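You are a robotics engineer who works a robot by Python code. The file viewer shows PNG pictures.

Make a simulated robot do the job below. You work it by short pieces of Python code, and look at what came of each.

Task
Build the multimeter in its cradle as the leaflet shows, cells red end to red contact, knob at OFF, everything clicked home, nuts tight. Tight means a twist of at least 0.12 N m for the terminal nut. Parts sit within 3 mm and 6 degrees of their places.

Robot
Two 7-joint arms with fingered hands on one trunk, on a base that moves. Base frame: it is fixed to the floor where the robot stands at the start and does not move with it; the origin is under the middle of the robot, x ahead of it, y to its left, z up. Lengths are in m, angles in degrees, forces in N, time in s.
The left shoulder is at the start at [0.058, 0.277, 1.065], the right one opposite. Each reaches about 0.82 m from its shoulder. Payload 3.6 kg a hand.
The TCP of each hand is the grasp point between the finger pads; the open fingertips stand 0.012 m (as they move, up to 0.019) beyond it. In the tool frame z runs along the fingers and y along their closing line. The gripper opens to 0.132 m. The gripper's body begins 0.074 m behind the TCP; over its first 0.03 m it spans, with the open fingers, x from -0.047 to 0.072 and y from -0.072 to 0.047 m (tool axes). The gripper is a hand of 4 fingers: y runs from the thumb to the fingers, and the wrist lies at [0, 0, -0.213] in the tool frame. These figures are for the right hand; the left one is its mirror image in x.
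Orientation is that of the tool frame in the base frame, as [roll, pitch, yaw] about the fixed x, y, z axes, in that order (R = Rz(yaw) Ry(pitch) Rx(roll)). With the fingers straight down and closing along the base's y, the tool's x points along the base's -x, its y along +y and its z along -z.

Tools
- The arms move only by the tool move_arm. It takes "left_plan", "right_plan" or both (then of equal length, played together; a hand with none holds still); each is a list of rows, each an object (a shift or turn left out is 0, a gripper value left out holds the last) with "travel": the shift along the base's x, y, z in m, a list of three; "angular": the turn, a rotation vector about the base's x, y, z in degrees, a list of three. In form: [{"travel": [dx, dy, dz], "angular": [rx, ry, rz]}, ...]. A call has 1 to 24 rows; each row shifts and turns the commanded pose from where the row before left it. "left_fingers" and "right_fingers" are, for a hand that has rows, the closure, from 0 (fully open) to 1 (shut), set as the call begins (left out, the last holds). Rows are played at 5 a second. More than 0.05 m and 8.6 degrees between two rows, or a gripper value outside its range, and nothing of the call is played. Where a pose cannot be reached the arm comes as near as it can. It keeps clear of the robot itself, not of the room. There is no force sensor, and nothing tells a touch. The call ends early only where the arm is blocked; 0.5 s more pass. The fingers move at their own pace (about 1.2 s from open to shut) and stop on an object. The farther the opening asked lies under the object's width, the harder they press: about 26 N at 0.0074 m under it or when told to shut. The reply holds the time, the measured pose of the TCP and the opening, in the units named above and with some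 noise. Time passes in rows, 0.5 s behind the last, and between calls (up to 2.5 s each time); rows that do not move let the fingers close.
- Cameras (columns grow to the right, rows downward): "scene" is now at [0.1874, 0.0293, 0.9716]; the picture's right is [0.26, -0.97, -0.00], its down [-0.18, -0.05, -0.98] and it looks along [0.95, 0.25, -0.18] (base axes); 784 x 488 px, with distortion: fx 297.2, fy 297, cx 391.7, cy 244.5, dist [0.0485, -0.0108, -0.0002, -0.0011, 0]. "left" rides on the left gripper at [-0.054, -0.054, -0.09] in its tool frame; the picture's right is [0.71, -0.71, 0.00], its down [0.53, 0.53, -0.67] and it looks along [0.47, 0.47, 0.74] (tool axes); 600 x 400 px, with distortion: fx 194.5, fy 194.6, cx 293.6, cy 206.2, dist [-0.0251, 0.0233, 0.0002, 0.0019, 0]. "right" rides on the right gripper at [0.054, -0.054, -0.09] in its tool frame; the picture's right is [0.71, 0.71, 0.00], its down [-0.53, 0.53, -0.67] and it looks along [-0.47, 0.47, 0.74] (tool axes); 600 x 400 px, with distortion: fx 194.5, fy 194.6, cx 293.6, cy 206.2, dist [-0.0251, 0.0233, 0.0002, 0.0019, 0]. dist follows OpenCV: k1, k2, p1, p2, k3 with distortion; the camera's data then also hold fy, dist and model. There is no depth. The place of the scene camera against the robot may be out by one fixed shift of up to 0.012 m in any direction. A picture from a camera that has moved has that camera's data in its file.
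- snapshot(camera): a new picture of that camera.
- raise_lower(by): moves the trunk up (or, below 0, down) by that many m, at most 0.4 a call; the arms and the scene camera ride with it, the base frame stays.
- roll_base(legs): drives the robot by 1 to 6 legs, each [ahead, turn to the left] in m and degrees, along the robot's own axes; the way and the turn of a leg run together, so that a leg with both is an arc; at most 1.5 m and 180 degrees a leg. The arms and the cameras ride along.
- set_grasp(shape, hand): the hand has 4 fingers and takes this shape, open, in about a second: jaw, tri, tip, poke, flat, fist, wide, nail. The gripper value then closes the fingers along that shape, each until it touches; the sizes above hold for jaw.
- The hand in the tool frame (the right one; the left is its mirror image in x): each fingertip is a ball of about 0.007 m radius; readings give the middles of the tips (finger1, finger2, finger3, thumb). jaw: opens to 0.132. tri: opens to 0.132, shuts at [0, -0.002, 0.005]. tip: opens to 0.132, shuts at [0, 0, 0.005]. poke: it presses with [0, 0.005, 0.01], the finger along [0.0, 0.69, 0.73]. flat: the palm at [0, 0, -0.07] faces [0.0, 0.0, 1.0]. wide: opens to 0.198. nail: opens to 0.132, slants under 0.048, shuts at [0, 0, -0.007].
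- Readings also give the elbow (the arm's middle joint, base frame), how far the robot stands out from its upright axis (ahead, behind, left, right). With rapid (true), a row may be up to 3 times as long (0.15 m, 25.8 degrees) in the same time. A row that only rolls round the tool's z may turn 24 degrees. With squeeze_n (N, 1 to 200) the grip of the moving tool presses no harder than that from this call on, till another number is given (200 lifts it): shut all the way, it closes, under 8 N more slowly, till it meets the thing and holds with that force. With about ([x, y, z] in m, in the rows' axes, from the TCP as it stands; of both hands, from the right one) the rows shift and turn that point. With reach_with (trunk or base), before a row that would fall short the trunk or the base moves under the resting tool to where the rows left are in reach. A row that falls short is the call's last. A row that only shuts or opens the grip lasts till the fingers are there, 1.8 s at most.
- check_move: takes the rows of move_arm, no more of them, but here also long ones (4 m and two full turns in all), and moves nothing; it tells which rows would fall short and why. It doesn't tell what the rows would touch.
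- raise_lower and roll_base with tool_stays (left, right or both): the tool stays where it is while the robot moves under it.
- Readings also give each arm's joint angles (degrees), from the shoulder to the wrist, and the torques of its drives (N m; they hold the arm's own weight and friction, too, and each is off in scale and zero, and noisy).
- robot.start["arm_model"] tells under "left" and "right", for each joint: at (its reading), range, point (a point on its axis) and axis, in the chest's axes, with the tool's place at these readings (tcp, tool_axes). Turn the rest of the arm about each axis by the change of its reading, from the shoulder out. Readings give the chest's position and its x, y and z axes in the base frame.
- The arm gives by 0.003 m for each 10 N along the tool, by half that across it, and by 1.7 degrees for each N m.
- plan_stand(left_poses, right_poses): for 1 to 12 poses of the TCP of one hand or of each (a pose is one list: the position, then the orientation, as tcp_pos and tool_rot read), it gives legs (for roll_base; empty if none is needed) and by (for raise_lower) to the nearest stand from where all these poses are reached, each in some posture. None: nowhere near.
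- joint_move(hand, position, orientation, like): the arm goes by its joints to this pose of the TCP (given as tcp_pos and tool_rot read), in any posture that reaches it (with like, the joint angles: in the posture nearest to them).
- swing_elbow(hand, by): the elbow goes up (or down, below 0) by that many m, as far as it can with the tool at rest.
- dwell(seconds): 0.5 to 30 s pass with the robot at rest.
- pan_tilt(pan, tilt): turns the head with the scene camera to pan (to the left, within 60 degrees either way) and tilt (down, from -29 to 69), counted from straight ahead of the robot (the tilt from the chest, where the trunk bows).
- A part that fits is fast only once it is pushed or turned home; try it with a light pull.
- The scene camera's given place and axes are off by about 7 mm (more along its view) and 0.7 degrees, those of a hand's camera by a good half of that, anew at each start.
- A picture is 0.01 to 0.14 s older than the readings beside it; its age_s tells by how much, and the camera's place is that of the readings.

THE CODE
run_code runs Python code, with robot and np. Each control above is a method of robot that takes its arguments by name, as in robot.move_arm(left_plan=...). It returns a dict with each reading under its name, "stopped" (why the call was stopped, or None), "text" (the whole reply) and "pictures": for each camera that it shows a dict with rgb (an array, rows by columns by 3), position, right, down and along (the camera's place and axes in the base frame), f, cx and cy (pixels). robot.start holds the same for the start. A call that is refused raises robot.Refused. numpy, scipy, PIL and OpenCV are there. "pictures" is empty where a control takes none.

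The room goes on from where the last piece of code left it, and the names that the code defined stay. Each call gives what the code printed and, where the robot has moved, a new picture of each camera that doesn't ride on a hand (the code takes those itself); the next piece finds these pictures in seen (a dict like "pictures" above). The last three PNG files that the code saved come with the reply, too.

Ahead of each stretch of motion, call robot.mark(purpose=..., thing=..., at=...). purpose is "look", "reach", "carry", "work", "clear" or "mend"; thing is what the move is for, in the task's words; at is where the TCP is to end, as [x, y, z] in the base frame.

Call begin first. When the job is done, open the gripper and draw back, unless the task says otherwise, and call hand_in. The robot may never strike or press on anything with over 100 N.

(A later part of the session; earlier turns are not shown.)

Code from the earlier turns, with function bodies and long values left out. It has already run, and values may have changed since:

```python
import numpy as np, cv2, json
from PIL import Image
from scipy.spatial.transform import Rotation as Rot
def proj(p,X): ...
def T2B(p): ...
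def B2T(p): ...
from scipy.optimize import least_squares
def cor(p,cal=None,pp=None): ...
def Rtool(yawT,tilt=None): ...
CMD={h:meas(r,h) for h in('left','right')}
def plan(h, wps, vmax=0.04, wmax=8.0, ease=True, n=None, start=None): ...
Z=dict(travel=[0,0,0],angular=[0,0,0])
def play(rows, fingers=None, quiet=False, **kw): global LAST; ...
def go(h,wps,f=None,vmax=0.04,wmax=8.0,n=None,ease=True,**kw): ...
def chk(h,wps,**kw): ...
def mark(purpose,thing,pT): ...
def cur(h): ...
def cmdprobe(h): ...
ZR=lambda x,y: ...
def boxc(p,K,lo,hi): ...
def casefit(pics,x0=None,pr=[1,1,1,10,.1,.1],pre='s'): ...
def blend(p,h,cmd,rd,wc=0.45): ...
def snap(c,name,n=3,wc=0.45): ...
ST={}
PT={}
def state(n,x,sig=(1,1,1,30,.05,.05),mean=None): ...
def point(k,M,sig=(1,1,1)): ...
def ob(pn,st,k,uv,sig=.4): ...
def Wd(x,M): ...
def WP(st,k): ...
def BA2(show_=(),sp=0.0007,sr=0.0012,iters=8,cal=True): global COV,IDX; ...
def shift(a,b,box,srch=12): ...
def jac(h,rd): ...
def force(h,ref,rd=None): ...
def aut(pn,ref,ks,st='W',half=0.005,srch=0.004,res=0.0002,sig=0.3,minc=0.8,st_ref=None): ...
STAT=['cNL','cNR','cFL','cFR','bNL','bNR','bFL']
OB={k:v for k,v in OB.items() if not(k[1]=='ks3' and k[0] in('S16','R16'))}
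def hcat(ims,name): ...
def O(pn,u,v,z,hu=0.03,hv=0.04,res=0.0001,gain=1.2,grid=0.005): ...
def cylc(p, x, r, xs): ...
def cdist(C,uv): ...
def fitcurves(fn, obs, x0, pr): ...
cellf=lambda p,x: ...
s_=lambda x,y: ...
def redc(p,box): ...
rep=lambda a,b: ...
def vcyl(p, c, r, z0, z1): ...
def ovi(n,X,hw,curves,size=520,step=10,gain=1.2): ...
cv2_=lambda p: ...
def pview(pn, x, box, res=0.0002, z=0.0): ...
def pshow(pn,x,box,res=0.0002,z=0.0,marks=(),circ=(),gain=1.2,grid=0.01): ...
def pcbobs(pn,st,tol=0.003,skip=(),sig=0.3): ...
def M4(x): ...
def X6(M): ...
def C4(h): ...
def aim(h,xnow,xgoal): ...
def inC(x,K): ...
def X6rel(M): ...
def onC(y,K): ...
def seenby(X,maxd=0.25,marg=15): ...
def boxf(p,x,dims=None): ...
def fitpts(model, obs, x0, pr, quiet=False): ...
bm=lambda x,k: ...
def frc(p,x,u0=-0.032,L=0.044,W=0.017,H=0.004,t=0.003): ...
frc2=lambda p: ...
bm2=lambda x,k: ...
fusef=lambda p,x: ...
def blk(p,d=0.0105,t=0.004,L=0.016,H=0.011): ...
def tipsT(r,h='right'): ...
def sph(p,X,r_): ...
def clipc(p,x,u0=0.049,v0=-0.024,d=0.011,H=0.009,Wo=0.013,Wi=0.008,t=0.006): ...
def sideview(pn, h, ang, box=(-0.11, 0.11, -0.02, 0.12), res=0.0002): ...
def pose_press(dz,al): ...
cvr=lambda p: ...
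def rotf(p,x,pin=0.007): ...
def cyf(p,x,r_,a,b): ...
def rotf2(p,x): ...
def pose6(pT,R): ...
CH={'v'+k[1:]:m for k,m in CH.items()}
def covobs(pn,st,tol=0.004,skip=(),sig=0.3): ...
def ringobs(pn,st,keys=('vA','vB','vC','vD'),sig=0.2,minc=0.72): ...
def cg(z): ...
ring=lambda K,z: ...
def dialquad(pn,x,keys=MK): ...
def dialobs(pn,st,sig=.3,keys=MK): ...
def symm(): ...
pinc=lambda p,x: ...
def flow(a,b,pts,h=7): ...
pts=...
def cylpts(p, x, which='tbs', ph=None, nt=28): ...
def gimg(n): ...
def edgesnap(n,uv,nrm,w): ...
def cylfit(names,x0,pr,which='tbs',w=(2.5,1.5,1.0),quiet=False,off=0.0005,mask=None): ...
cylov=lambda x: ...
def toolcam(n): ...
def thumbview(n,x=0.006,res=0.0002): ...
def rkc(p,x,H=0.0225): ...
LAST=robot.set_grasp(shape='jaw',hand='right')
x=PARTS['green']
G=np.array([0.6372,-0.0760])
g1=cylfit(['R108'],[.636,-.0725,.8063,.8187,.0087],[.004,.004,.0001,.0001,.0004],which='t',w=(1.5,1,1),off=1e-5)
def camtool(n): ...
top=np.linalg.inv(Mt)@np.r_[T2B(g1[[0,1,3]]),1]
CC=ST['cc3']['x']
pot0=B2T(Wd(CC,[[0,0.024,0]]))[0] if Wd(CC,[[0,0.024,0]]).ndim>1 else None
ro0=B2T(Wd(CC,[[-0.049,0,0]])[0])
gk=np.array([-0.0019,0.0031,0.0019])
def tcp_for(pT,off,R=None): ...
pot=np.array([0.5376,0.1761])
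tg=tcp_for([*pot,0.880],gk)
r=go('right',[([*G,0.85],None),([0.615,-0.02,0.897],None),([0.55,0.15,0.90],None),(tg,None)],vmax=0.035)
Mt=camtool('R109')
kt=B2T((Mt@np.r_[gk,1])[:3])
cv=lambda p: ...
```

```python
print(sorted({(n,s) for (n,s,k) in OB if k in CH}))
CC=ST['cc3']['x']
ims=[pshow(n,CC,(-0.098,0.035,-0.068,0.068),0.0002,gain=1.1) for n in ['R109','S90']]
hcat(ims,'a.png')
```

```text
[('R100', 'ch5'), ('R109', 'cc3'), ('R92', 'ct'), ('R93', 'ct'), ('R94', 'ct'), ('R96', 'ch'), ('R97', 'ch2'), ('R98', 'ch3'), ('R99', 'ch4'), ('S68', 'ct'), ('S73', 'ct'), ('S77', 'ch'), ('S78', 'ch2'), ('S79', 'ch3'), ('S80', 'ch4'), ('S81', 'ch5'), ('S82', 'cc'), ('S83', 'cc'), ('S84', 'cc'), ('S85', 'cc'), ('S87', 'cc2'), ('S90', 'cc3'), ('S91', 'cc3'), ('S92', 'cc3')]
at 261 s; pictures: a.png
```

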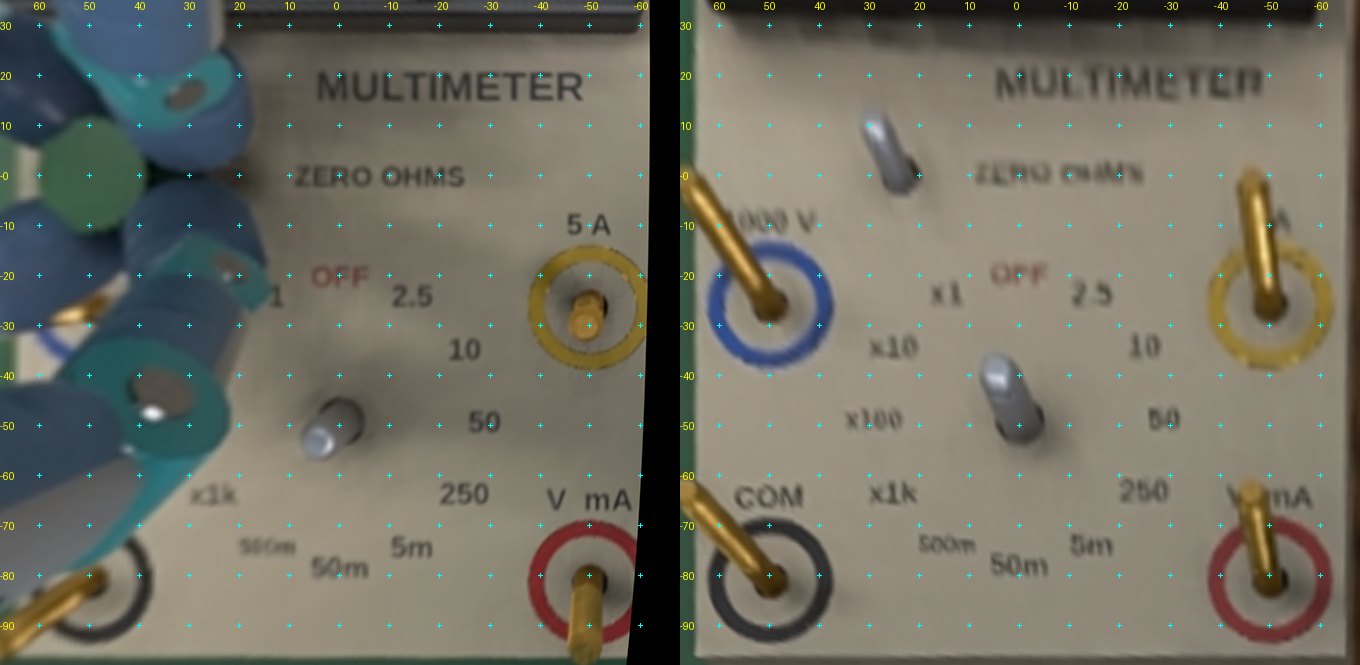

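```python
TX={}
labs=['OFF','2.5','10','50','250','5m','50m','500m','x1k','x100','x10','x1']
for i,l in enumerate(labs):
    a=-np.radians(30*i); TX['t'+l]=((-0.049+0.029*np.cos(a),0.029*np.sin(a)),(0.0042,0.0068))
TX.update(tZERO=((0,0.003),(0.004,0.0075)),tOHMS=((0,-0.018),(0.004,0.0085)),tMUL=((0.018,-0.003),(0.005,0.009)),tTER=((0.018,-0.041),(0.005,0.009)),t5A=((-0.010,-0.05),(0.0035,0.007)),tCOM=((-0.0645,0.05),(0.0035,0.0085)),tVmA=((-0.0645,-0.05),(0.0035,0.0095)))
TREF={}
def texpatch(pn,st,c,hw,ex=0,res=0.0002):
    n0=int(round((hw[0]+ex)/res)); n1=int(round((hw[1]+ex)/res))
    img,M=pview(pn,ST[st]['x'],(c[0]-n0*res-res/2,c[0]+n0*res,c[1]-n1*res-res/2,c[1]+n1*res),res); g=img.astype(np.float32)
    bad=(g.sum(2)==0); g=np.log(g[...,1]+10); g=cv2.GaussianBlur(g,(0,0),2.2)-cv2.GaussianBlur(g,(0,0),14); return g,bad
def texref(k,pn,st):
    c,hw=TX[k]; TREF[k]=texpatch(pn,st,c,hw)[0]; PT[k]=dict(x=np.array([*c,0.]),m=np.array([*c,0.]),s=np.array([.001,.001,1e-5])); ob(pn,st,k,proj(cor(pn),Wd(ST[st]['x'],np.array([*c,0.]))),0.15)
def texobs(pn,st,minc=0.8,ex=0.003,sig=0.2,keys=None,res=0.0002):
    out={}
    for k in keys or TREF:
        c=PT[k]['x']; b,bad=texpatch(pn,st,c,TX[k][1],ex)
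        if bad.mean()>0.01: continue
        m=cv2.matchTemplate(b,TREF[k],cv2.TM_CCOEFF_NORMED); i,j=np.unravel_index(m.argmax(),m.shape)
        if not m.max()>=minc or i in(0,m.shape[0]-1) or j in(0,m.shape[1]-1): continue
        di=.5*(m[i-1,j]-m[i+1,j])/(m[i-1,j]-2*m[i,j]+m[i+1,j]); dj=.5*(m[i,j-1]-m[i,j+1])/(m[i,j-1]-2*m[i,j]+m[i,j+1])
        d=np.array([-(i+di-(m.shape[0]-1)/2)*res,-(j+dj-(m.shape[1]-1)/2)*res,0]); ob(pn,st,k,proj(cor(pn),Wd(ST[st]['x'],c+d)),sig); out[k[1:]]=(d[:2]*1000).round(1).tolist()
    return out
def ringfit(pn,st,keys=('vA','vB','vC','vD'),sig=0.15,minfrac=0.45):
    out={}; x=ST[st]['x']; p=cor(pn)
    for k in keys:
        m=PT[k]['x']; c=m[:2].copy(); A=np.linspace(0,2*np.pi,72,endpoint=False); rr=np.arange(0.0065,0.0156,0.0001); ok=None
        for it in range(3):
            X=np.stack([c[0]+np.outer(np.cos(A),rr),c[1]+np.outer(np.sin(A),rr),np.zeros((72,len(rr)))],-1); uv=proj(p,Wd(x,X.reshape(-1,3))).reshape(72,-1,2).astype(np.float32)
            I=cv2.remap(p['rgb'],uv[...,0],uv[...,1],cv2.INTER_CUBIC).astype(float); vis=(I.sum(2)>0).all(1); I=np.log(I+10)
            b0=I[:,:10].mean(1); b1=I[:,-14:-6].mean(1); bg=(b0+b1)/2; D=np.linalg.norm(I-bg[:,None],axis=2); pk=D[:,15:75].max(1); W=np.clip(D-0.5*pk[:,None],0,None); W[:,:10]=0; W[:,78:]=0
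            rc=(W*rr).sum(1)/np.maximum(W.sum(1),1e-9); wd=(W>0).sum(1)*0.0001
            ok=vis&(pk>0.25)&(np.linalg.norm(b0-b1,axis=1)<0.4*pk)&(wd>0.0015)&(wd<0.0042)
            if ok.mean()<minfrac: break
            s=least_squares(lambda q:(rc[ok]-q[2]-q[0]*np.cos(A[ok])-q[1]*np.sin(A[ok]))/1e-4,[0,0,.011],loss='cauchy',x_scale=1e-3); c=c+s.x[:2]
        if ok.mean()>=minfrac and abs(s.x[2]-.011)<0.0006: ob(pn,st,k,proj(p,Wd(x,np.r_[c,0])),sig/ok.mean()); out[k]=((c-m[:2])*1000).round(1).tolist()+[round(s.x[2]*1000,2),round(ok.mean(),2)]
    return out
for k in TX:
    texref(k,'S90' if k in('tx1','tx10','tx100','tCOM') else 'R109','cc3')
for pn,st in [('S90','cc3'),('S91','cc3'),('S92','cc3'),('R109','cc3'),('R96','ch'),('R97','ch2'),('R98','ch3'),('R99','ch4'),('R100','ch5'),('R94','ct'),('R93','ct')]:
    print(pn,texobs(pn,st),ringfit(pn,st))
R_=BA2(['cc3','R109','S92','right','scene'])
Mt=camtool('R109'); kt=B2T((Mt@np.r_[gk,1])[:3]); print('tool',B2T(Mt[:3,3]),'knob top',kt)
print({k:PT[k]['x'].round(4).tolist() for k in list(CH)})
```

```text
S90 {'OFF': [0.4, 0.2], '2.5': [0.4, 0.0], '10': [0.6, 0.1], '50': [0.6, 0.1], '250': [0.5, 0.1], '5m': [0.5, 0.1], '50m': [0.5, 0.1], '500m': [0.5, 0.2], 'x1k': [0.4, 0.1], 'x100': [0.0, 0.0], 'x10': [0.0, 0.0], 'x1': [0.0, 0.0], 'ZERO': [0.6, 0.1], 'OHMS': [0.6, 0.1], 'MUL': [0.6, 0.2], 'TER': [0.7, -0.0], 'COM': [0.2, 0.0]} {'vA': [-0.1, -0.0, np.float64(10.85), np.float64(0.78)], 'vB': [0.0, -0.1, np.float64(10.76), np.float64(0.85)], 'vC': [-0.0, -0.0, np.float64(10.86), np.float64(0.89)], 'vD': [-0.1, -0.0, np.float64(10.85), np.float64(0.86)]}
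S91 {'OFF': [0.4, 0.2], '2.5': [0.3, 0.1], '10': [0.5, 0.1], '50': [0.5, 0.0], '250': [0.5, 0.1], '5m': [0.5, 0.1], '50m': [0.4, 0.1], '500m': [0.5, 0.2], 'x1k': [0.3, 0.1], 'x100': [-0.0, -0.0], 'x10': [-0.0, 0.0], 'x1': [-0.0, 0.0], 'ZERO': [0.5, 0.1], 'OHMS': [0.5, 0.1], 'MUL': [0.5, 0.2], 'TER': [0.7, 0.0], 'COM': [0.2, 0.0]} {'vA': [-0.1, -0.0, np.float64(10.84), np.float64(0.82)], 'vB': [-0.0, -0.0, np.float64(10.77), np.float64(0.85)], 'vC': [-0.0, -0.1, np.float64(10.84), np.float64(0.88)], 'vD': [-0.0, -0.0, np.float64(10.83), np.float64(0.86)]}
S92 {'OFF': [0.4, 0.1], '2.5': [0.5, 0.2], '10': [0.4, 0.1], '50': [0.4, 0.1], '250': [0.5, 0.1], '5m': [0.4, 0.0], '50m': [0.5, 0.1], '500m': [0.4, 0.1], 'x1k': [0.4, 0.2], 'x100': [0.0, 0.0], 'x10': [-0.1, -0.0], 'x1': [0.0, 0.0], 'ZERO': [0.5, 0.1], 'OHMS': [0.5, 0.2], 'MUL': [0.4, 0.2], 'TER': [0.6, 0.0], 'COM': [0.2, 0.1], 'VmA': [0.8, 0.1]} {'vA': [-0.0, -0.0, np.float64(10.84), np.float64(0.85)], 'vB': [-0.0, -0.1, np.float64(10.8), np.float64(0.67)], 'vC': [-0.1, -0.0, np.float64(10.86), np.float64(0.86)], 'vD': [-0.0, 0.0, np.float64(10.85), np.float64(0.85)]}
R109 {'OFF': [-0.0, -0.0], '2.5': [-0.0, 0.0], '10': [-0.0, -0.0], '50': [-0.0, 0.0], '250': [-0.0, 0.0], '5m': [-0.0, 0.0], '50m': [-0.0, 0.0], '500m': [-0.0, 0.1], 'x1k': [-0.0, 0.1], 'ZERO': [-0.0, -0.0], 'OHMS': [-0.0, -0.0], 'MUL': [-0.1, 0.0], 'TER': [-0.0, -0.0], '5A': [0.1, 0.0]} {'vA': [-0.4, -0.1, np.float64(10.88), np.float64(0.51)], 'vB': [-0.4, -0.1, np.float64(10.82), np.float64(0.49)], 'vC': [-0.1, -0.1, np.float64(10.93), np.float64(0.5)]}
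R96 {'OFF': [0.5, 0.5], '2.5': [0.6, 0.4], '10': [0.6, 0.3], '50': [0.5, 0.3], '250': [0.4, 0.4], '5m': [0.3, 0.4], '50m': [0.3, 0.6], 'x100': [-0.0, 0.7], 'x10': [0.1, 0.5], 'x1': [0.1, 0.4], 'ZERO': [0.6, 0.4], 'OHMS': [0.6, 0.3], 'MUL': [0.7, 0.3], 'TER': [0.7, 0.2], '5A': [0.7, 0.2]} {'vB': [0.3, 0.1, np.float64(10.87), np.float64(0.93)], 'vD': [0.2, 0.7, np.float64(10.93), np.float64(1.0)]}
R97 {'OFF': [0.4, 0.0], '2.5': [0.3, 0.1], '10': [0.4, 0.0], '50': [0.4, 0.1], '250': [0.4, 0.1], '5m': [0.4, 0.1], '50m': [0.4, 0.1], 'x100': [-0.1, -0.0], 'x10': [-0.1, -0.0], 'x1': [-0.2, -0.1], 'ZERO': [0.3, 0.0], 'OHMS': [0.3, 0.0], 'MUL': [0.3, 0.0], 'TER': [0.4, -0.0], '5A': [0.4, 0.0]} {'vB': [0.0, 0.0, np.float64(10.82), np.float64(1.0)], 'vD': [0.1, -0.1, np.float64(10.92), np.float64(0.74)]}
R98 {'OFF': [0.3, 0.1], '2.5': [0.3, 0.1], '10': [0.3, 0.1], '50': [0.3, 0.1], '250': [0.3, 0.1], '5m': [0.3, 0.1], 'x100': [-0.2, 0.1], 'x10': [-0.1, 0.0], 'x1': [-0.3, -0.0], 'ZERO': [0.3, 0.1], 'OHMS': [0.3, 0.0], 'MUL': [0.3, 0.1], 'TER': [0.3, 0.0], '5A': [0.4, 0.1]} {'vB': [-0.0, 0.0, np.float64(10.8), np.float64(1.0)], 'vD': [0.0, -0.0, np.float64(10.93), np.float64(0.65)]}
R99 {'OFF': [0.4, 0.3], '2.5': [0.3, 0.3], '10': [0.2, 0.2], '50': [0.1, 0.3], '250': [-0.0, 0.4], '5m': [0.0, 0.4], '50m': [0.0, 0.5], 'x100': [-0.3, 0.3], 'x10': [-0.2, 0.2], 'x1': [-0.2, 0.2], 'ZERO': [0.3, 0.3], 'OHMS': [0.4, 0.1], 'MUL': [0.5, 0.2], 'TER': [0.7, -0.1], '5A': [0.5, -0.0]} {'vB': [-0.2, -0.1, np.float64(10.84), np.float64(0.71)], 'vD': [-0.1, -0.0, np.float64(10.86), np.float64(0.62)]}
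R100 {'OFF': [0.6, 0.2], '2.5': [0.5, 0.1], '10': [0.6, 0.0], '50': [0.5, -0.0], '250': [0.3, 0.0], '5m': [0.3, 0.0], 'x100': [-0.1, 0.1], 'x10': [-0.1, 0.1], 'x1': [-0.1, 0.1], 'ZERO': [0.6, 0.2], 'OHMS': [0.7, 0.1], 'MUL': [0.8, 0.2], 'TER': [1.0, -0.1], '5A': [0.9, -0.1]} {'vB': [0.3, -0.2, np.float64(10.86), np.float64(0.72)], 'vD': [0.0, 0.2, np.float64(10.9), np.float64(0.61)]}
R94 {'OFF': [0.3, 0.2], '2.5': [0.3, 0.1], '10': [0.3, 0.1], '50': [0.3, 0.1], '250': [0.3, 0.1], '5m': [0.3, 0.2], '50m': [0.3, 0.2], '500m': [0.2, 0.3], 'x1k': [0.2, 0.3], 'x100': [-0.1, 0.1], 'x10': [-0.1, 0.1], 'x1': [-0.2, 0.0], 'ZERO': [0.3, 0.2], 'OHMS': [0.3, 0.1], 'MUL': [0.4, 0.2], 'TER': [0.4, 0.1], '5A': [0.5, 0.1]} {'vB': [0.0, 0.0, np.float64(10.82), np.float64(1.0)], 'vD': [-0.1, 0.2, np.float64(10.89), np.float64(1.0)]}
R93 {'OFF': [0.1, 0.1], '2.5': [0.2, 0.1], '10': [0.3, 0.1], '50': [0.3, 0.1], '250': [0.3, 0.2], '5m': [0.3, 0.1], '50m': [0.3, 0.2], '500m': [0.3, 0.2], 'x1k': [0.2, 0.2], 'x100': [-0.2, -0.0], 'x10': [-0.2, -0.0], 'x1': [-0.1, -0.0], 'ZERO': [0.3, 0.2], 'OHMS': [0.3, 0.1], 'MUL': [0.4, 0.1], 'TER': [0.4, 0.0], '5A': [0.4, 0.1]} {'vB': [-0.0, 0.0, np.float64(10.81), np.float64(1.0)], 'vC': [-0.0, 0.0, np.float64(10.82), np.float64(0.74)], 'vD': [-0.1, 0.0, np.float64(10.81), np.float64(1.0)]}
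state cc3 [0.538  0.1519 0.8519] [ 0.72  0.02 -0.09] +- [0.2 0.2 0.3] [0.07 0.06 0.07]
R109 cc3 {'vC': [0.4, -0.1], 'tOFF': [0.1, 0.0], 't2.5': [0.0, 0.0], 't10': [0.0, -0.0], 't50': [-0.1, -0.0], 't250': [-0.0, 0.1], 't5m': [-0.1, 0.0], 't50m': [-0.1, -0.0], 't500m': [0.0, -0.0], 'tx1k': [0.1, -0.0], 'tZERO': [0.1, 0.0], 'tOHMS': [0.0, -0.0], 'tMUL': [-0.1, 0.0], 'tTER': [-0.1, -0.1], 't5A': [-0.0, -0.0], 'tVmA': [-0.0, 0.0], 'vA': [0.1, 0.0], 'vB': [0.1, -0.0]}
   pp [ 0.01 -0.02  0.03] [ 0.2 -0.2  0.1]
S92 W rms 0.25
S92 cc3 {'vA': [-0.0, -0.1], 'vC': [0.0, -0.1], 'vD': [0.0, -0.1], 'tOFF': [0.0, -0.0], 't2.5': [0.1, 0.0], 't10': [0.0, -0.0], 't50': [0.0, -0.0], 't250': [-0.1, 0.1], 't5m': [-0.1, -0.0], 't50m': [-0.1, 0.0], 't500m': [-0.1, -0.0], 'tx1k': [-0.0, 0.0], 'tx100': [-0.0, 0.1], 'tx10': [-0.0, -0.0], 'tx1': [0.0, 0.1], 'tZERO': [-0.1, 0.0], 'tOHMS': [0.1, 0.0], 'tMUL': [0.1, -0.1], 'tTER': [-0.0, 0.0], 'tCOM': [0.0, 0.0], 'tVmA': [0.1, 0.2], 'vB': [-0.1, -0.1]}
   pp [ 0.01 -0.    0.02] [ 0.  0. -0.]
right deg [-0.39  0.17  0.14] mm [3.2 0.3 2.4] +- [0.1 0.2 0.2]
scene deg [ 0.09  0.15 -0.56] mm [-4.8 -3.1 -8.4 -1.2  5.3 -1. ] +- [0.5 1.1 1. ]
tool [0.5376 0.1738 0.8823] knob top [0.5368 0.1773 0.8804]
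{'vA': [-0.081, -0.0499, -0.0], 'vB': [-0.026, -0.0499, -0.0], 'vC': [-0.081, 0.05, -0.0], 'vD': [-0.026, 0.05, 0.0], 'v0': [-0.049, -0.0002, -0.0], 'vP': [-0.0005, 0.0235, 0.0], 'vM1': [0.0562, -0.0351, -0.0], 'vM2': [0.0567, 0.0347, -0.0]}
at 261 s; pictures: none, as the robot has not moved
```

```python
CC=ST['cc3']['x']
def greenedge(n,X,hw=30):
    p=cor(n); uv=proj(p,T2B(X)).round().astype(int); I=p['rgb'][uv[1]-hw:uv[1]+hw,uv[0]-hw:uv[0]+hw].astype(float); return I,uv-hw
def topfit(n,x,ex=()):
    return cylfit([n],x,[.004,.004,.0001,1e-5,.0004],which='t',w=(1.5,1,1),off=1e-5,quiet=True)
for z in (.8795,.8804,.8815,.8825):
    print(z,topfit('R109',[kt[0],kt[1]-(z-.8804)*.85,z-.0124,z,.0087]).round(4))
sh=cylfit(['S90','S91','S89'][:2],[.5375,.1760,.8518,.858,.003],[.0003,.002,.0001,.0001,.0005],which='s',w=(1.5,1,1),off=1e-4)
print('hole',B2T(Wd(CC,PT['vP']['x'])))
ims=[]
for z in (.8804,.8815,.8825):
    k1=topfit('R109',[kt[0],kt[1]-(z-.8804)*.85,z-.0124,z,.0087]); ims.append(ovi('S92',kt-[0,0,.004],20,cylov(k1),size=500,gain=1.6))
hcat(ims,'a.png')
```

```text
0.8795 [0.537  0.1779 0.8671 0.8795 0.0084]
0.8804 [0.537  0.1771 0.868  0.8804 0.0084]
0.8815 [0.537  0.1762 0.8691 0.8815 0.0083]
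0.8825 [0.5369 0.1753 0.8701 0.8825 0.0082]
cyl [0.5375 0.1763 0.8518 0.858  0.0031] +- [0.3 0.2 0.1 0.1 0.1] off [ 0. -0. -0.  0.] rms 0.28
hole [0.5372 0.1754 0.8519]
at 261 s; pictures: a.png
```

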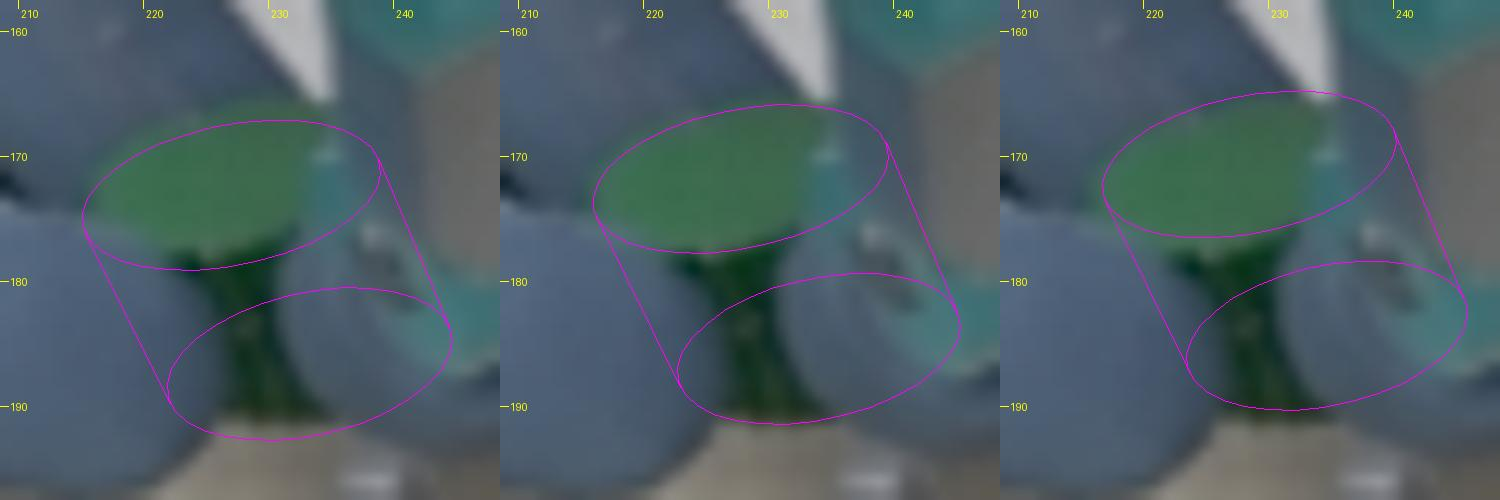

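```python
ref=LAST; c0=cur('right').copy(); print(c0)
gk=(np.linalg.inv(camtool('R109'))@np.r_[T2B([.5370,.1762,.8816]),1])[:3]; print(gk*1000)
mark('work','green knob',c0+[0.0005,0,-0.0165])
r=go('right',[(c0+[0.0005,0,-0.004],None),(c0+[0.0005,0,-0.015],None)],n=5)
force('right',ref); print((np.array(r['right_fingertips'])*1000).round(0))
def look(i,j,st='cc3',newstate=None,k=None):
    snap('right','R%d'%i); snap('scene','S%d'%j)
    if k: snap('left','L%d'%k)
    if newstate: state(newstate,ST[st]['x'],(.002,.002,.0005,1,.2,.2)); st=newstate
    aut('S%d'%j,'S74',STAT)
    for n in ('R%d'%i,'S%d'%j): a=texobs(n,st); b=ringfit(n,st); print(n,len(a),np.round(np.mean(list(a.values()),0),2) if a else None,list(b))
    BA2([st]); Mt=camtool('R%d'%i); print('tool',B2T(Mt[:3,3]).round(4),'cmd',cur('right').round(4)); return Mt
Mt=look(110,93,k=20); kt=B2T((Mt@np.r_[gk,1])[:3]); print('knob top if unslipped',kt)
k1=topfit('R110',[kt[0],kt[1],kt[2]-.0124,kt[2],.0085]); print(k1)
cv=lambda p:vcyl(p,kt[:2],.0087,kt[2]-.0124,kt[2])
hcat([ovi('R110',kt,30,cv,size=500,gain=1.4),ovi('S93',kt-[0,0,.005],25,cv,size=500,gain=1.5),ovi('L20',kt-[0,0,.005],20,cv,size=500)],'b.png')
```

```text
[0.5384 0.1726 0.8819]
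[-1.2903  2.1727  0.7251]
t263.0 right T[0.5392 0.1732 0.8666] yaw -134.8 err mm [ 0.2  0.7 -0.3] deg [ 0.21 -0.07  0.2 ] open 0.0128 stop None
   q [71.5, 26.4, -68.1, 101.6, 74.0, -93.8, -23.7] tq [12.07, 4.2, 6.5, 1.8, -0.19, 0.16, 0.25]
   force by hand N [ 0.7 -0.7  0.6] Nm [0.03 0.05 0.02]
[[ 11.   0.   4.]
 [  0.  14.   5.]
 [-14.  -1.   5.]
 [  1. -10.   5.]]
R110 13 [-0.1 -0.1] ['vA', 'vC']
S93 17 [0.35 0.09] ['vA', 'vB', 'vC', 'vD']
state cc3 [0.5381 0.1518 0.852 ] [ 0.68 -0.   -0.09] +- [0.2 0.2 0.3] [0.07 0.06 0.06]
tool [0.5384 0.1735 0.867 ] cmd [0.5389 0.1726 0.8669]
knob top if unslipped [0.5378 0.1759 0.8662]
[0.5378 0.1757 0.8538 0.8662 0.0083]
at 263 s; pictures: scene, b.png
```

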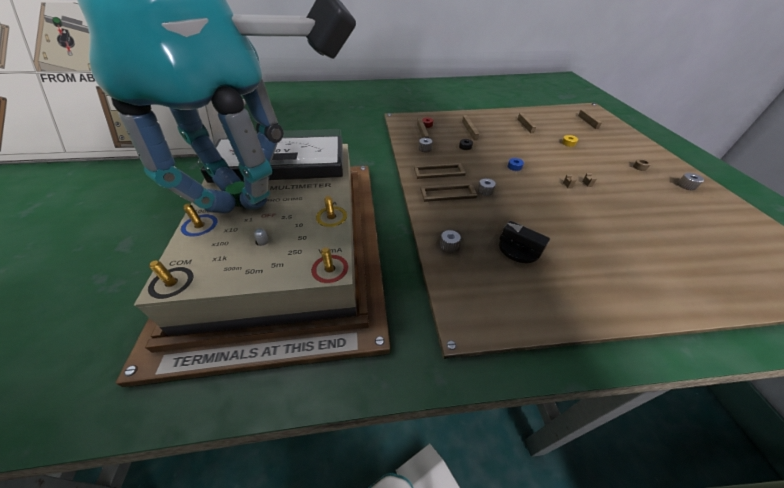

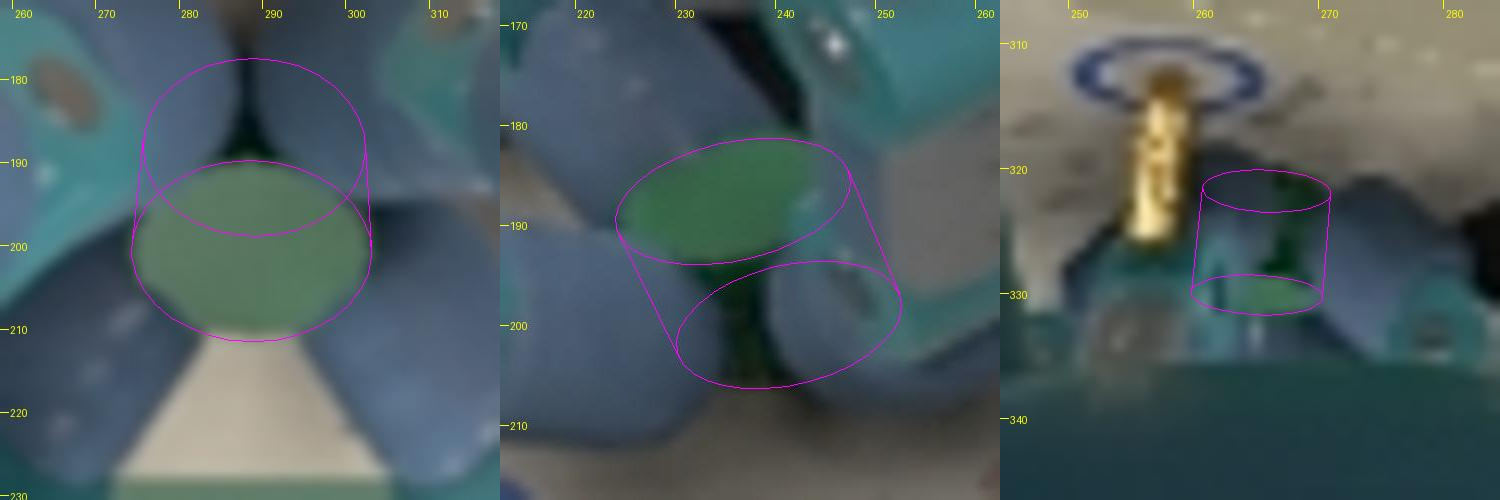

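```python
c1=cur('right').copy()
r=go('right',[(c1+[0,-0.0008,-0.007],None)],n=3)
force('right',ref); print((np.array(r['right_fingertips'])*1000).round(0))
Mt=look(111,94,k=21); kt=B2T((Mt@np.r_[gk,1])[:3]); print('knob top if unslipped',kt)
k1=topfit('R111',[kt[0],kt[1],kt[2]-.0124,kt[2],.0085]); print(k1)
hcat([ovi('R111',kt,30,cv,size=500,gain=1.4),ovi('S94',kt-[0,0,.005],25,cv,size=500,gain=1.5),ovi('L21',kt-[0,0,.005],20,cv,size=500)],'b.png')
```

```text
t264.1 right T[0.5397 0.1731 0.8637] yaw -134.7 err mm [0.7 1.3 3.8] deg [ 0.35 -0.35  0.3 ] open 0.0129 stop None
   q [71.2, 26.6, -68.4, 101.8, 73.4, -93.4, -23.8] tq [9.38, 3.88, 4.45, 1.1, -0.11, 0.28, 0.26]
   force by hand N [ 0.5 -0.2 -6.7] Nm [0.02 0.1  0.01]
[[ 11.   0.   3.]
 [ -1.  14.   5.]
 [-14.  -1.   5.]
 [  1. -10.   5.]]
R111 12 [ 1.22 -0.68] ['vA']
S94 17 [0.82 0.37] ['vA', 'vB', 'vC', 'vD']
state cc3 [0.5383 0.1519 0.8519] [ 0.6  -0.03 -0.08] +- [0.2 0.2 0.3] [0.06 0.05 0.05]
tool [0.538  0.1729 0.8638] cmd [0.5389 0.1718 0.8599]
knob top if unslipped [0.5374 0.1754 0.8631]
[0.5378 0.1765 0.8507 0.8631 0.0085]
at 264 s; pictures: scene, b.png
```

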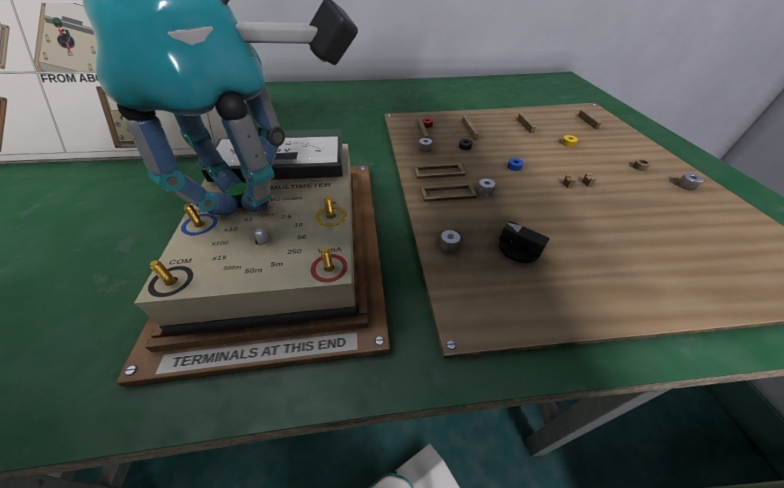

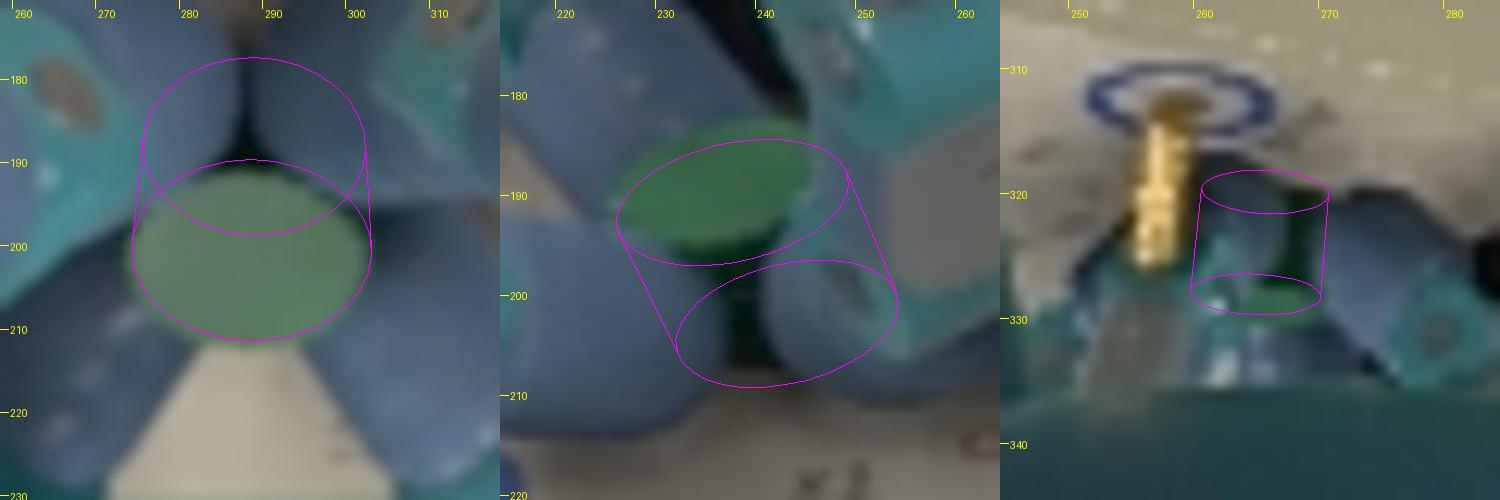

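```python
r=go('right',[(c1+[0,0.0003,0.0025],None)],n=4)
force('right',ref); print((np.array(r['right_fingertips'])*1000).round(0))
Mt=look(112,95,newstate='cc4',k=22); kt=B2T((Mt@np.r_[gk,1])[:3]); print('knob top if unslipped',kt)
k1=topfit('R112',[kt[0],kt[1],kt[2]-.0124,kt[2],.0085]); print(k1)
hcat([ovi('R112',kt,30,cv,size=500,gain=1.4),ovi('S95',kt-[0,0,.005],25,cv,size=500,gain=1.5),ovi('L22',kt-[0,0,.005],20,cv,size=500)],'b.png')
print({k:np.round(v,1).tolist() for k,v in flow('S94','S95',pts).items()})
```

```text
t265.4 right T[0.5376 0.1736 0.8688] yaw -134.7 err mm [-1.3  0.7 -0.6] deg [ 0.35 -0.21  0.3 ] open 0.0127 stop None
   q [71.7, 26.5, -67.9, 101.8, 74.2, -94.0, -23.6] tq [12.46, 3.64, 7.0, 1.5, -0.33, 0.23, 0.22]
   force by hand N [1.1 0.3 1.3] Nm [-0.04  0.05  0.05]
[[ 11.   1.   5.]
 [  1.  14.   5.]
 [-14.  -1.   5.]
 [  1. -10.   5.]]
R112 13 [0.55 0.41] ['vA', 'vC']
S95 17 [ 0.75 -0.02] ['vA', 'vB', 'vC', 'vD']
state cc4 [0.5391 0.1518 0.852 ] [ 0.47  0.   -0.1 ] +- [0.2 0.2 0.3] [0.08 0.08 0.08]
tool [0.5387 0.1731 0.8693] cmd [0.5389 0.1729 0.8694]
knob top if unslipped [0.5381 0.1755 0.8686]
[0.5381 0.1754 0.8562 0.8686 0.0085]
{'meterNL': [0.4, -0.0], 'meterNR': [0.6, -0.2], 'text': [0.4, -0.0], 'txt50': [0.6, 0.1], 'x1k': [0.5, 0.1], 'ringA': [0.7, 0.0], 'ringC': [0.4, 0.3], 'coverNL': [0.4, 0.3], 'coverNR': [0.9, 0.1], 'caseNL': [-0.1, 0.2], 'caseNR': [0.6, 0.2], 'screw': [0.4, 0.2], 'postAtip': [0.5, 0.0], 'postCtip': [0.2, 0.2], 'rotor': [-0.2, -1.3]}
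at 265 s; pictures: scene, b.png
```

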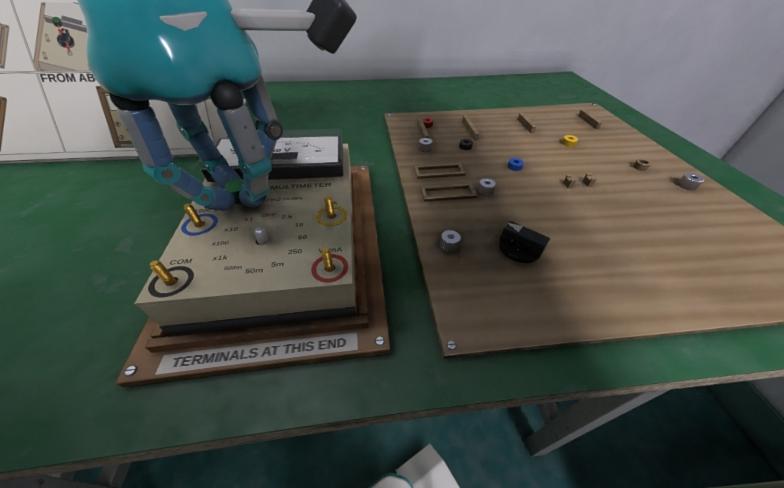

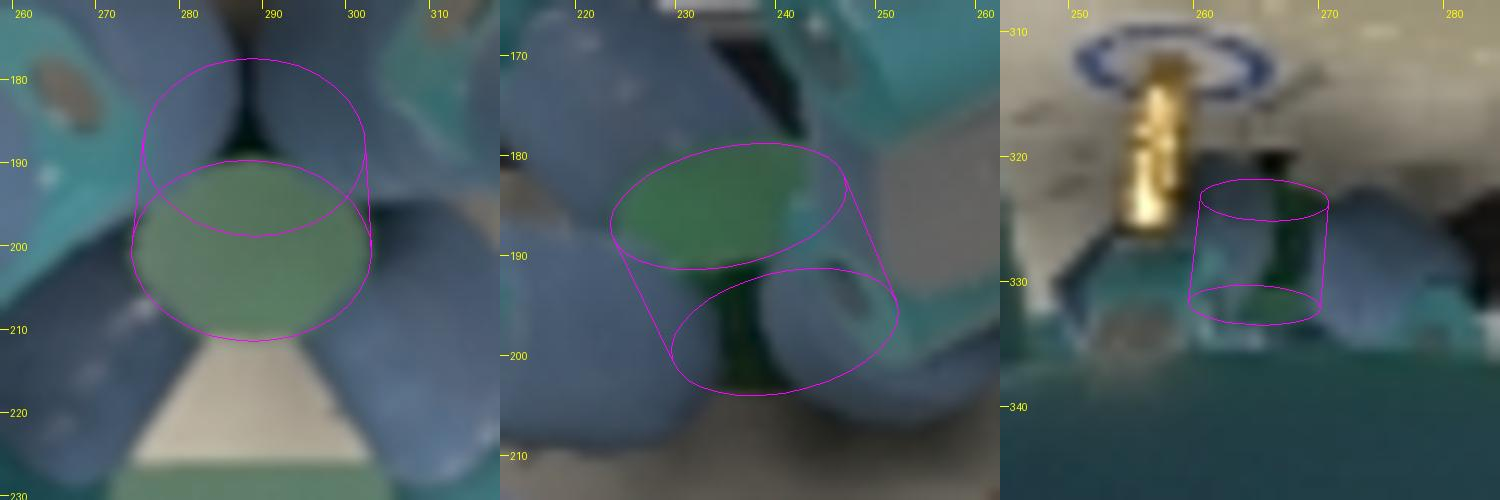

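```python
ro0=B2T(Wd(ST['cc4']['x'],np.array([-0.049,0,0])))
hcat([ovi(n,[*ro0[:2],.856],13,cylov([*ro0[:2],.8519,.8605,.0037]),size=380) for n in ['S92','S93','S94','S95']],'a.png')
for a,b in [('S92','S93'),('S93','S94'),('S94','S95')]:
    print(a,b,{k:np.round(v,2).tolist() for k,v in flow(a,b,dict(top=(258.5,235),txt=(301,238)),h=4).items()})
```

```text
S92 S93 {'top': [0.72, -0.95], 'txt': [-0.31, -0.48]}
S93 S94 {'top': [-0.12, -0.79], 'txt': [-0.5, -0.65]}
S94 S95 {'top': [-0.19, -1.34], 'txt': [0.54, 0.08]}
at 265 s; pictures: a.png
```

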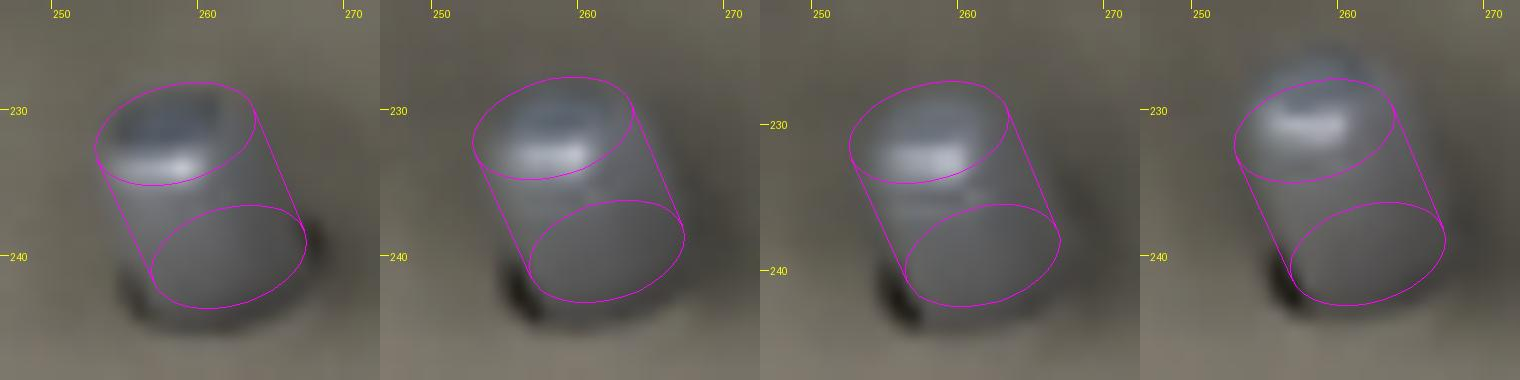

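```python
r=go('right',[(c1+[-0.0003,-0.0002,-0.005],None)],n=3)
force('right',ref)
mark('clear','green knob',[0.5378,0.175,0.90])
rows=plan('right',[([0.5378,0.1748,0.8655],None)],n=2)+[Z]
r=play({'right':rows},{'right':0.83})
print((np.array(r['right_fingertips'])*1000).round(0))
def poseB(pT,yaw): return [*T2B(pT).tolist(),*Rot.from_matrix(Rtool(yaw)).as_euler('xyz',degrees=True).tolist()]
print(robot.plan_stand(right_poses=[poseB([0.5035,-0.068,0.825],225),poseB([0.5035,-0.068,0.87],225),poseB([0.49,0.151,0.87],180),poseB([0.49,0.151,0.91],180)])['text'][:500])
print(LAST['chest position'],LAST['chest axes'],LAST['trunk travel left (down, up)'])
```

```text
t266.5 right T[0.5389 0.1726 0.8639] yaw -134.8 err mm [0.2 0.2 2. ] deg [ 0.35 -0.21  0.2 ] open 0.0127 stop None
   q [71.2, 26.4, -68.3, 101.7, 73.6, -93.6, -23.7] tq [10.89, 3.77, 5.42, 2.19, 0.06, 0.25, 0.27]
   force by hand N [-0.8 -1.  -2.3] Nm [0.07 0.01 0.  ]
t267.7 right T[0.5377 0.1752 0.8653] yaw -134.7 err mm [-0.1  0.4 -0.2] deg [ 0.21 -0.21  0.3 ] open 0.0199 stop None
   q [71.5, 26.1, -68.2, 101.3, 73.9, -93.8, -23.8] tq [12.11, 3.28, 7.31, 1.8, -0.35, 0.8, 0.27]
[[ 15.  -0.   5.]
 [  0.  15.   4.]
 [-16.  -0.   4.]
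 [ -0. -15.   5.]]
legs: []
by: 0.1
[0.1638, 0.0727, 1.1441] [[0.8214, 0.5695, -0.0311], [-0.5698, 0.8218, 0.0002], [0.0256, 0.0175, 0.9995]] [-0.423, 0.253]
at 268 s; pictures: scene
```

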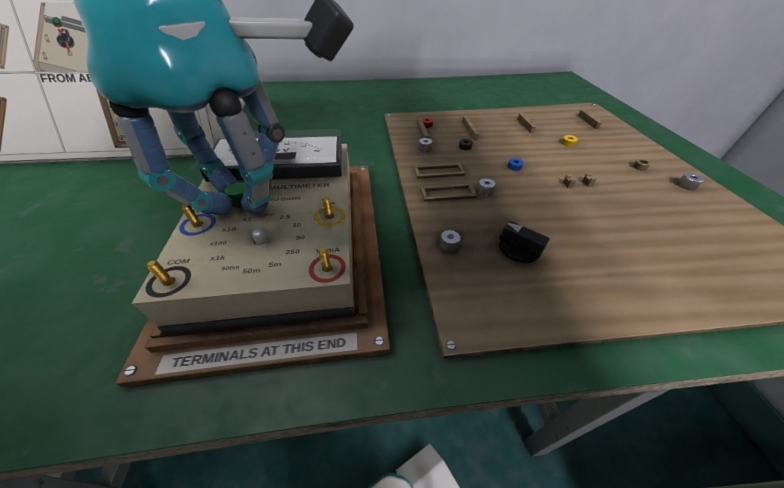

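```python
Mt=look(113,96,st='cc4',newstate='cc5',k=23); force('right',ref)
hcat([ovi('R113',kt,45,None,size=500,gain=1.4),ovi('S96',kt-[0,0,.005],55,None,size=500,gain=1.5),ovi('L23',kt-[0,0,.005],30,None,size=500)],'b.png')
print(LAST['text'][:1500])
```

```text
R113 11 [-0.09  1.73] ['vA']
S96 16 [-0.15  1.25] ['vA', 'vB', 'vC', 'vD']
state cc5 [0.5392 0.153  0.852 ] [ 0.31 -0.02 -0.11] +- [0.2 0.2 0.3] [0.08 0.09 0.08]
tool [0.5379 0.1748 0.8659] cmd [0.5378 0.1748 0.8655]
   force by hand N [0.3 2.3 0.5] Nm [ 0.05  0.08 -0.  ]
t: 267.7
left_tcp_pos: [0.351, 0.5142, 0.8795]
left_tool_rot: [179.9, 0.0, -4.6]
left_opening: 0.131
left_shape: tip
left_fingertips: [[-0.0919, -0.0002, -0.0062], [0.0, 0.0726, 0.0047], [0.0967, 0.0, -0.0095], [-0.0002, -0.0732, 0.0045]]
left_joint angles: [55.4, 58.8, -53.5, 114.5, -102.5, 94.2, 113.6]
left_joint torques: [11.61, 5.22, 4.66, 2.05, -0.18, 0.16, -0.04]
left_elbow: [0.0837, 0.6221, 1.0817]
right_tcp_pos: [0.5023, 0.2598, 0.8653]
right_tool_rot: [180.0, 0.3, -125.4]
right_opening: 0.0199
right_shape: jaw
right_fingertips: [[0.0153, -0.0001, 0.0052], [0.0, 0.0152, 0.0035], [-0.0155, -0.0002, 0.0041], [-0.0002, -0.0147, 0.0047]]
right_joint angles: [71.5, 26.1, -68.2, 101.3, 73.9, -93.8, -23.8]
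right_joint torques: [12.11, 3.28, 7.31, 1.8, -0.35, 0.8, 0.27]
right_elbow: [0.6251, -0.0023, 1.0684]
right joints allow a turn about the tool's z of: [200.0, -150.0]
trunk travel left (down, up): [-0.423, 0.253]
robot x, y, heading: [0.1582, 0.0683, 34.6]
stands out: [0.499, 0.258, 0.567, 0.379]
chest position: [0.1638, 0.0727, 1.1441]
chest axes: [[0.8214, 0.5695, -0.0311], [-0.5698, 0.8218, 0.0002], [0.0256, 0.0175, 0.9995]]
head pan, tilt: [-31.9, 46.1]
at 268 s; pictures: b.png
```

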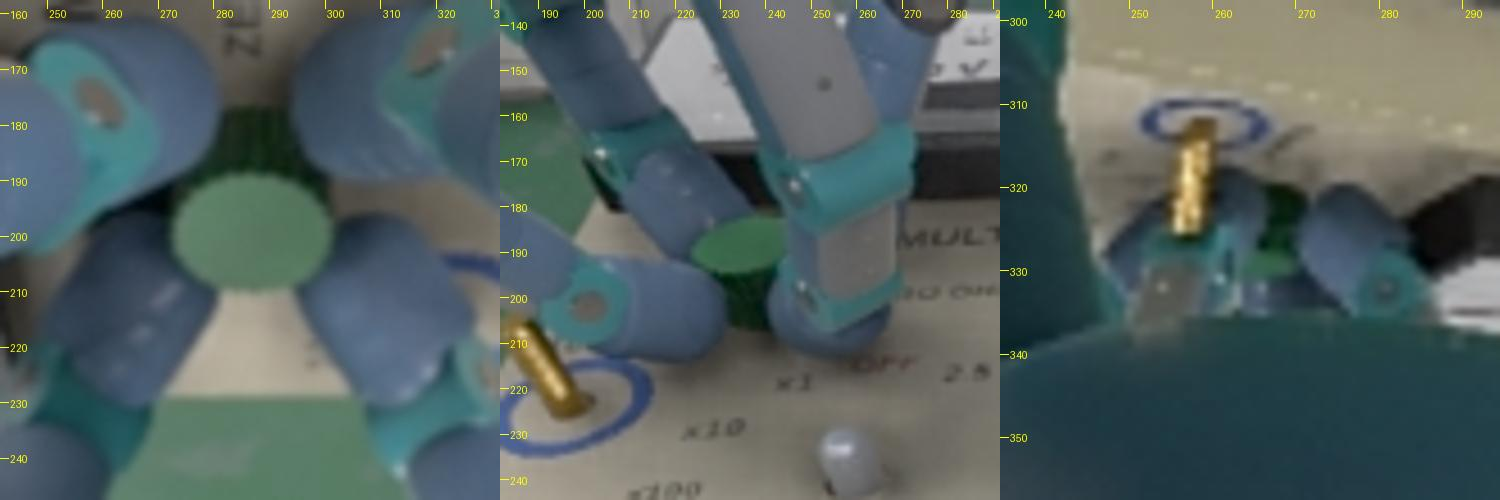

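```python
r=play({'right':[dict(travel=[0,0,0.0005],angular=[0,0,0]),dict(travel=[0,0,0.001],angular=[0,0,0]),dict(travel=[0,0,0.003],angular=[0,0,0]),dict(travel=[0,0,0.008],angular=[0,0,0])]},{'right':0.80})
print((np.array(r['right_fingertips'])*1000).round(0))
def trunk(by):
    global LAST
    z0={h:np.array(LAST[h+'_tcp_pos']) for h in CMD}
    r=robot.raise_lower(by=by); LAST=r; print(r['stopped'],r['chest position'])
    for h in CMD:
        CMD[h]=(CMD[h][0]+[0,0,by],CMD[h][1]); e=cmdprobe(h).mean(0); print(h,'cmd off',e.round(1),'tcp',B2T(r[h+'_tcp_pos']).round(4),cur(h).round(4))
    return r
K=np.array([0.5035,-0.068])
mark('reach','range knob',[*K,0.827])
r=trunk(0.1)
chk('right',[([0.51,0.03,0.93],None),([*K,0.87],None),([*K,0.826],None)])
snap('scene','S97',n=5); print(aut('S97','S74',STAT)); state('cc6',ST['cc5']['x'],(.002,.002,.0005,1,.2,.2)); print(len(texobs('S97','cc6',minc=.7)),ringfit('S97','cc6')); BA2(['cc6','S97'])
```

```text
t269.2 right T[0.5367 0.1759 0.8776] yaw -134.7 err mm [-1.1  1.1 -0.4] deg [ 0.35 -0.21  0.3 ] open 0.0288 stop None
   q [72.5, 26.4, -67.2, 101.9, 75.1, -94.8, -23.4] tq [12.22, 2.43, 6.58, 1.66, -0.08, 0.49, 0.33]
[[ 20.  -1.   5.]
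 [ -0.  29.   7.]
 [-25.   1.   6.]
 [ -0. -20.   4.]]
None [0.1609, 0.0705, 1.2465]
left cmd off [-0.5 -0.1 -0.5] tcp [0.4301 0.4496 0.9787] [0.43 0.45 0.98]
right cmd off [-0.7  0.6 -0.5] tcp [0.5359 0.175  0.9774] [0.5378 0.1748 0.978 ]
every row is in reach
right fingertips at the last pose, as now bent (base frame): [[0.496, -0.002, 0.821], [0.491, 0.026, 0.821], [0.519, 0.031, 0.82], [0.524, 0.003, 0.821]]
{'cNL': [-0.0, -0.1], 'cNR': [0.1, 0.2], 'cFR': [-0.4, 0.3], 'bNL': [0.1, 0.3], 'bFL': [-1.3, 1.0]}
19 {'vA': [0.5, 0.2, np.float64(10.76), np.float64(0.86)], 'vB': [0.3, 0.4, np.float64(10.69), np.float64(0.79)], 'vC': [0.1, 0.0, np.float64(10.83), np.float64(0.86)], 'vD': [-0.1, 0.3, np.float64(10.81), np.float64(0.85)]}
state cc6 [0.5396 0.1534 0.8519] [ 0.56 -0.03 -0.11] +- [0.3 0.2 0.4] [0.1  0.13 0.13]
S97 W rms 0.12
S97 cc6 {'tOFF': [0.1, -0.1], 't2.5': [-0.0, -0.0], 't10': [0.1, -0.1], 't50': [-0.1, -0.1], 't250': [0.1, 0.0], 't5m': [-0.1, -0.1], 't50m': [0.1, 0.1], 't500m': [0.1, -0.0], 'tx1k': [-0.0, 0.1], 'tx100': [-0.0, 0.1], 'tx10': [-0.0, -0.1], 'tx1': [-0.1, 0.1], 'tZERO': [0.1, -0.1], 'tOHMS': [-0.1, 0.0], 'tMUL': [0.1, 0.0], 'tTER': [0.0, -0.0], 't5A': [0.0, 0.2], 'tCOM': [-0.0, 0.0], 'tVmA': [-0.0, 0.1], 'vA': [-0.0, -0.0], 'vB': [-0.1, -0.1], 'vC': [-0.0, 0.1], 'vD': [0.0, -0.0]}
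   pp [-0.   -0.02 -0.03] [-0.3 -0.1  0.5]
at 271 s; pictures: scene
```

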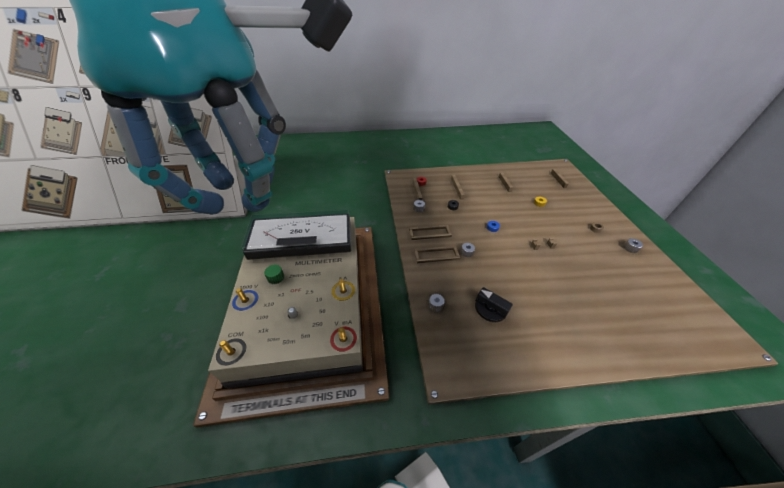

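```python
CC=ST['cc6']['x']; g0=B2T(Wd(CC,np.array([0,0.024,0])))
g2=cylfit(['S97'],[g0[0],g0[1],.8525,.8648,.0087],[.0007,.0007,.002,.002,.0003],w=(1.5,1,1)); print(g0)
hcat([ovi('S97',g2[[0,1,3]],16,cylov(g2),size=500),ovi('S97',[*K,.818],26,lambda p:rkc(p,np.array([*K,.8063,44.5,0,0]),.0213),size=500,gain=1.6),ovi('S89',[*K,.818],32,lambda p:rkc(p,np.array([*K,.8063,44.5,0,0]),.0213),size=500,gain=1.6)],'a.png')
```

```text
cyl [0.5393 0.1771 0.852  0.8641 0.0087] +- [0.6 0.5 0.9 0.8 0.1] off [-0.  -0.2] rms 0.16
[0.5394 0.1774 0.8519]
at 271 s; pictures: a.png
```

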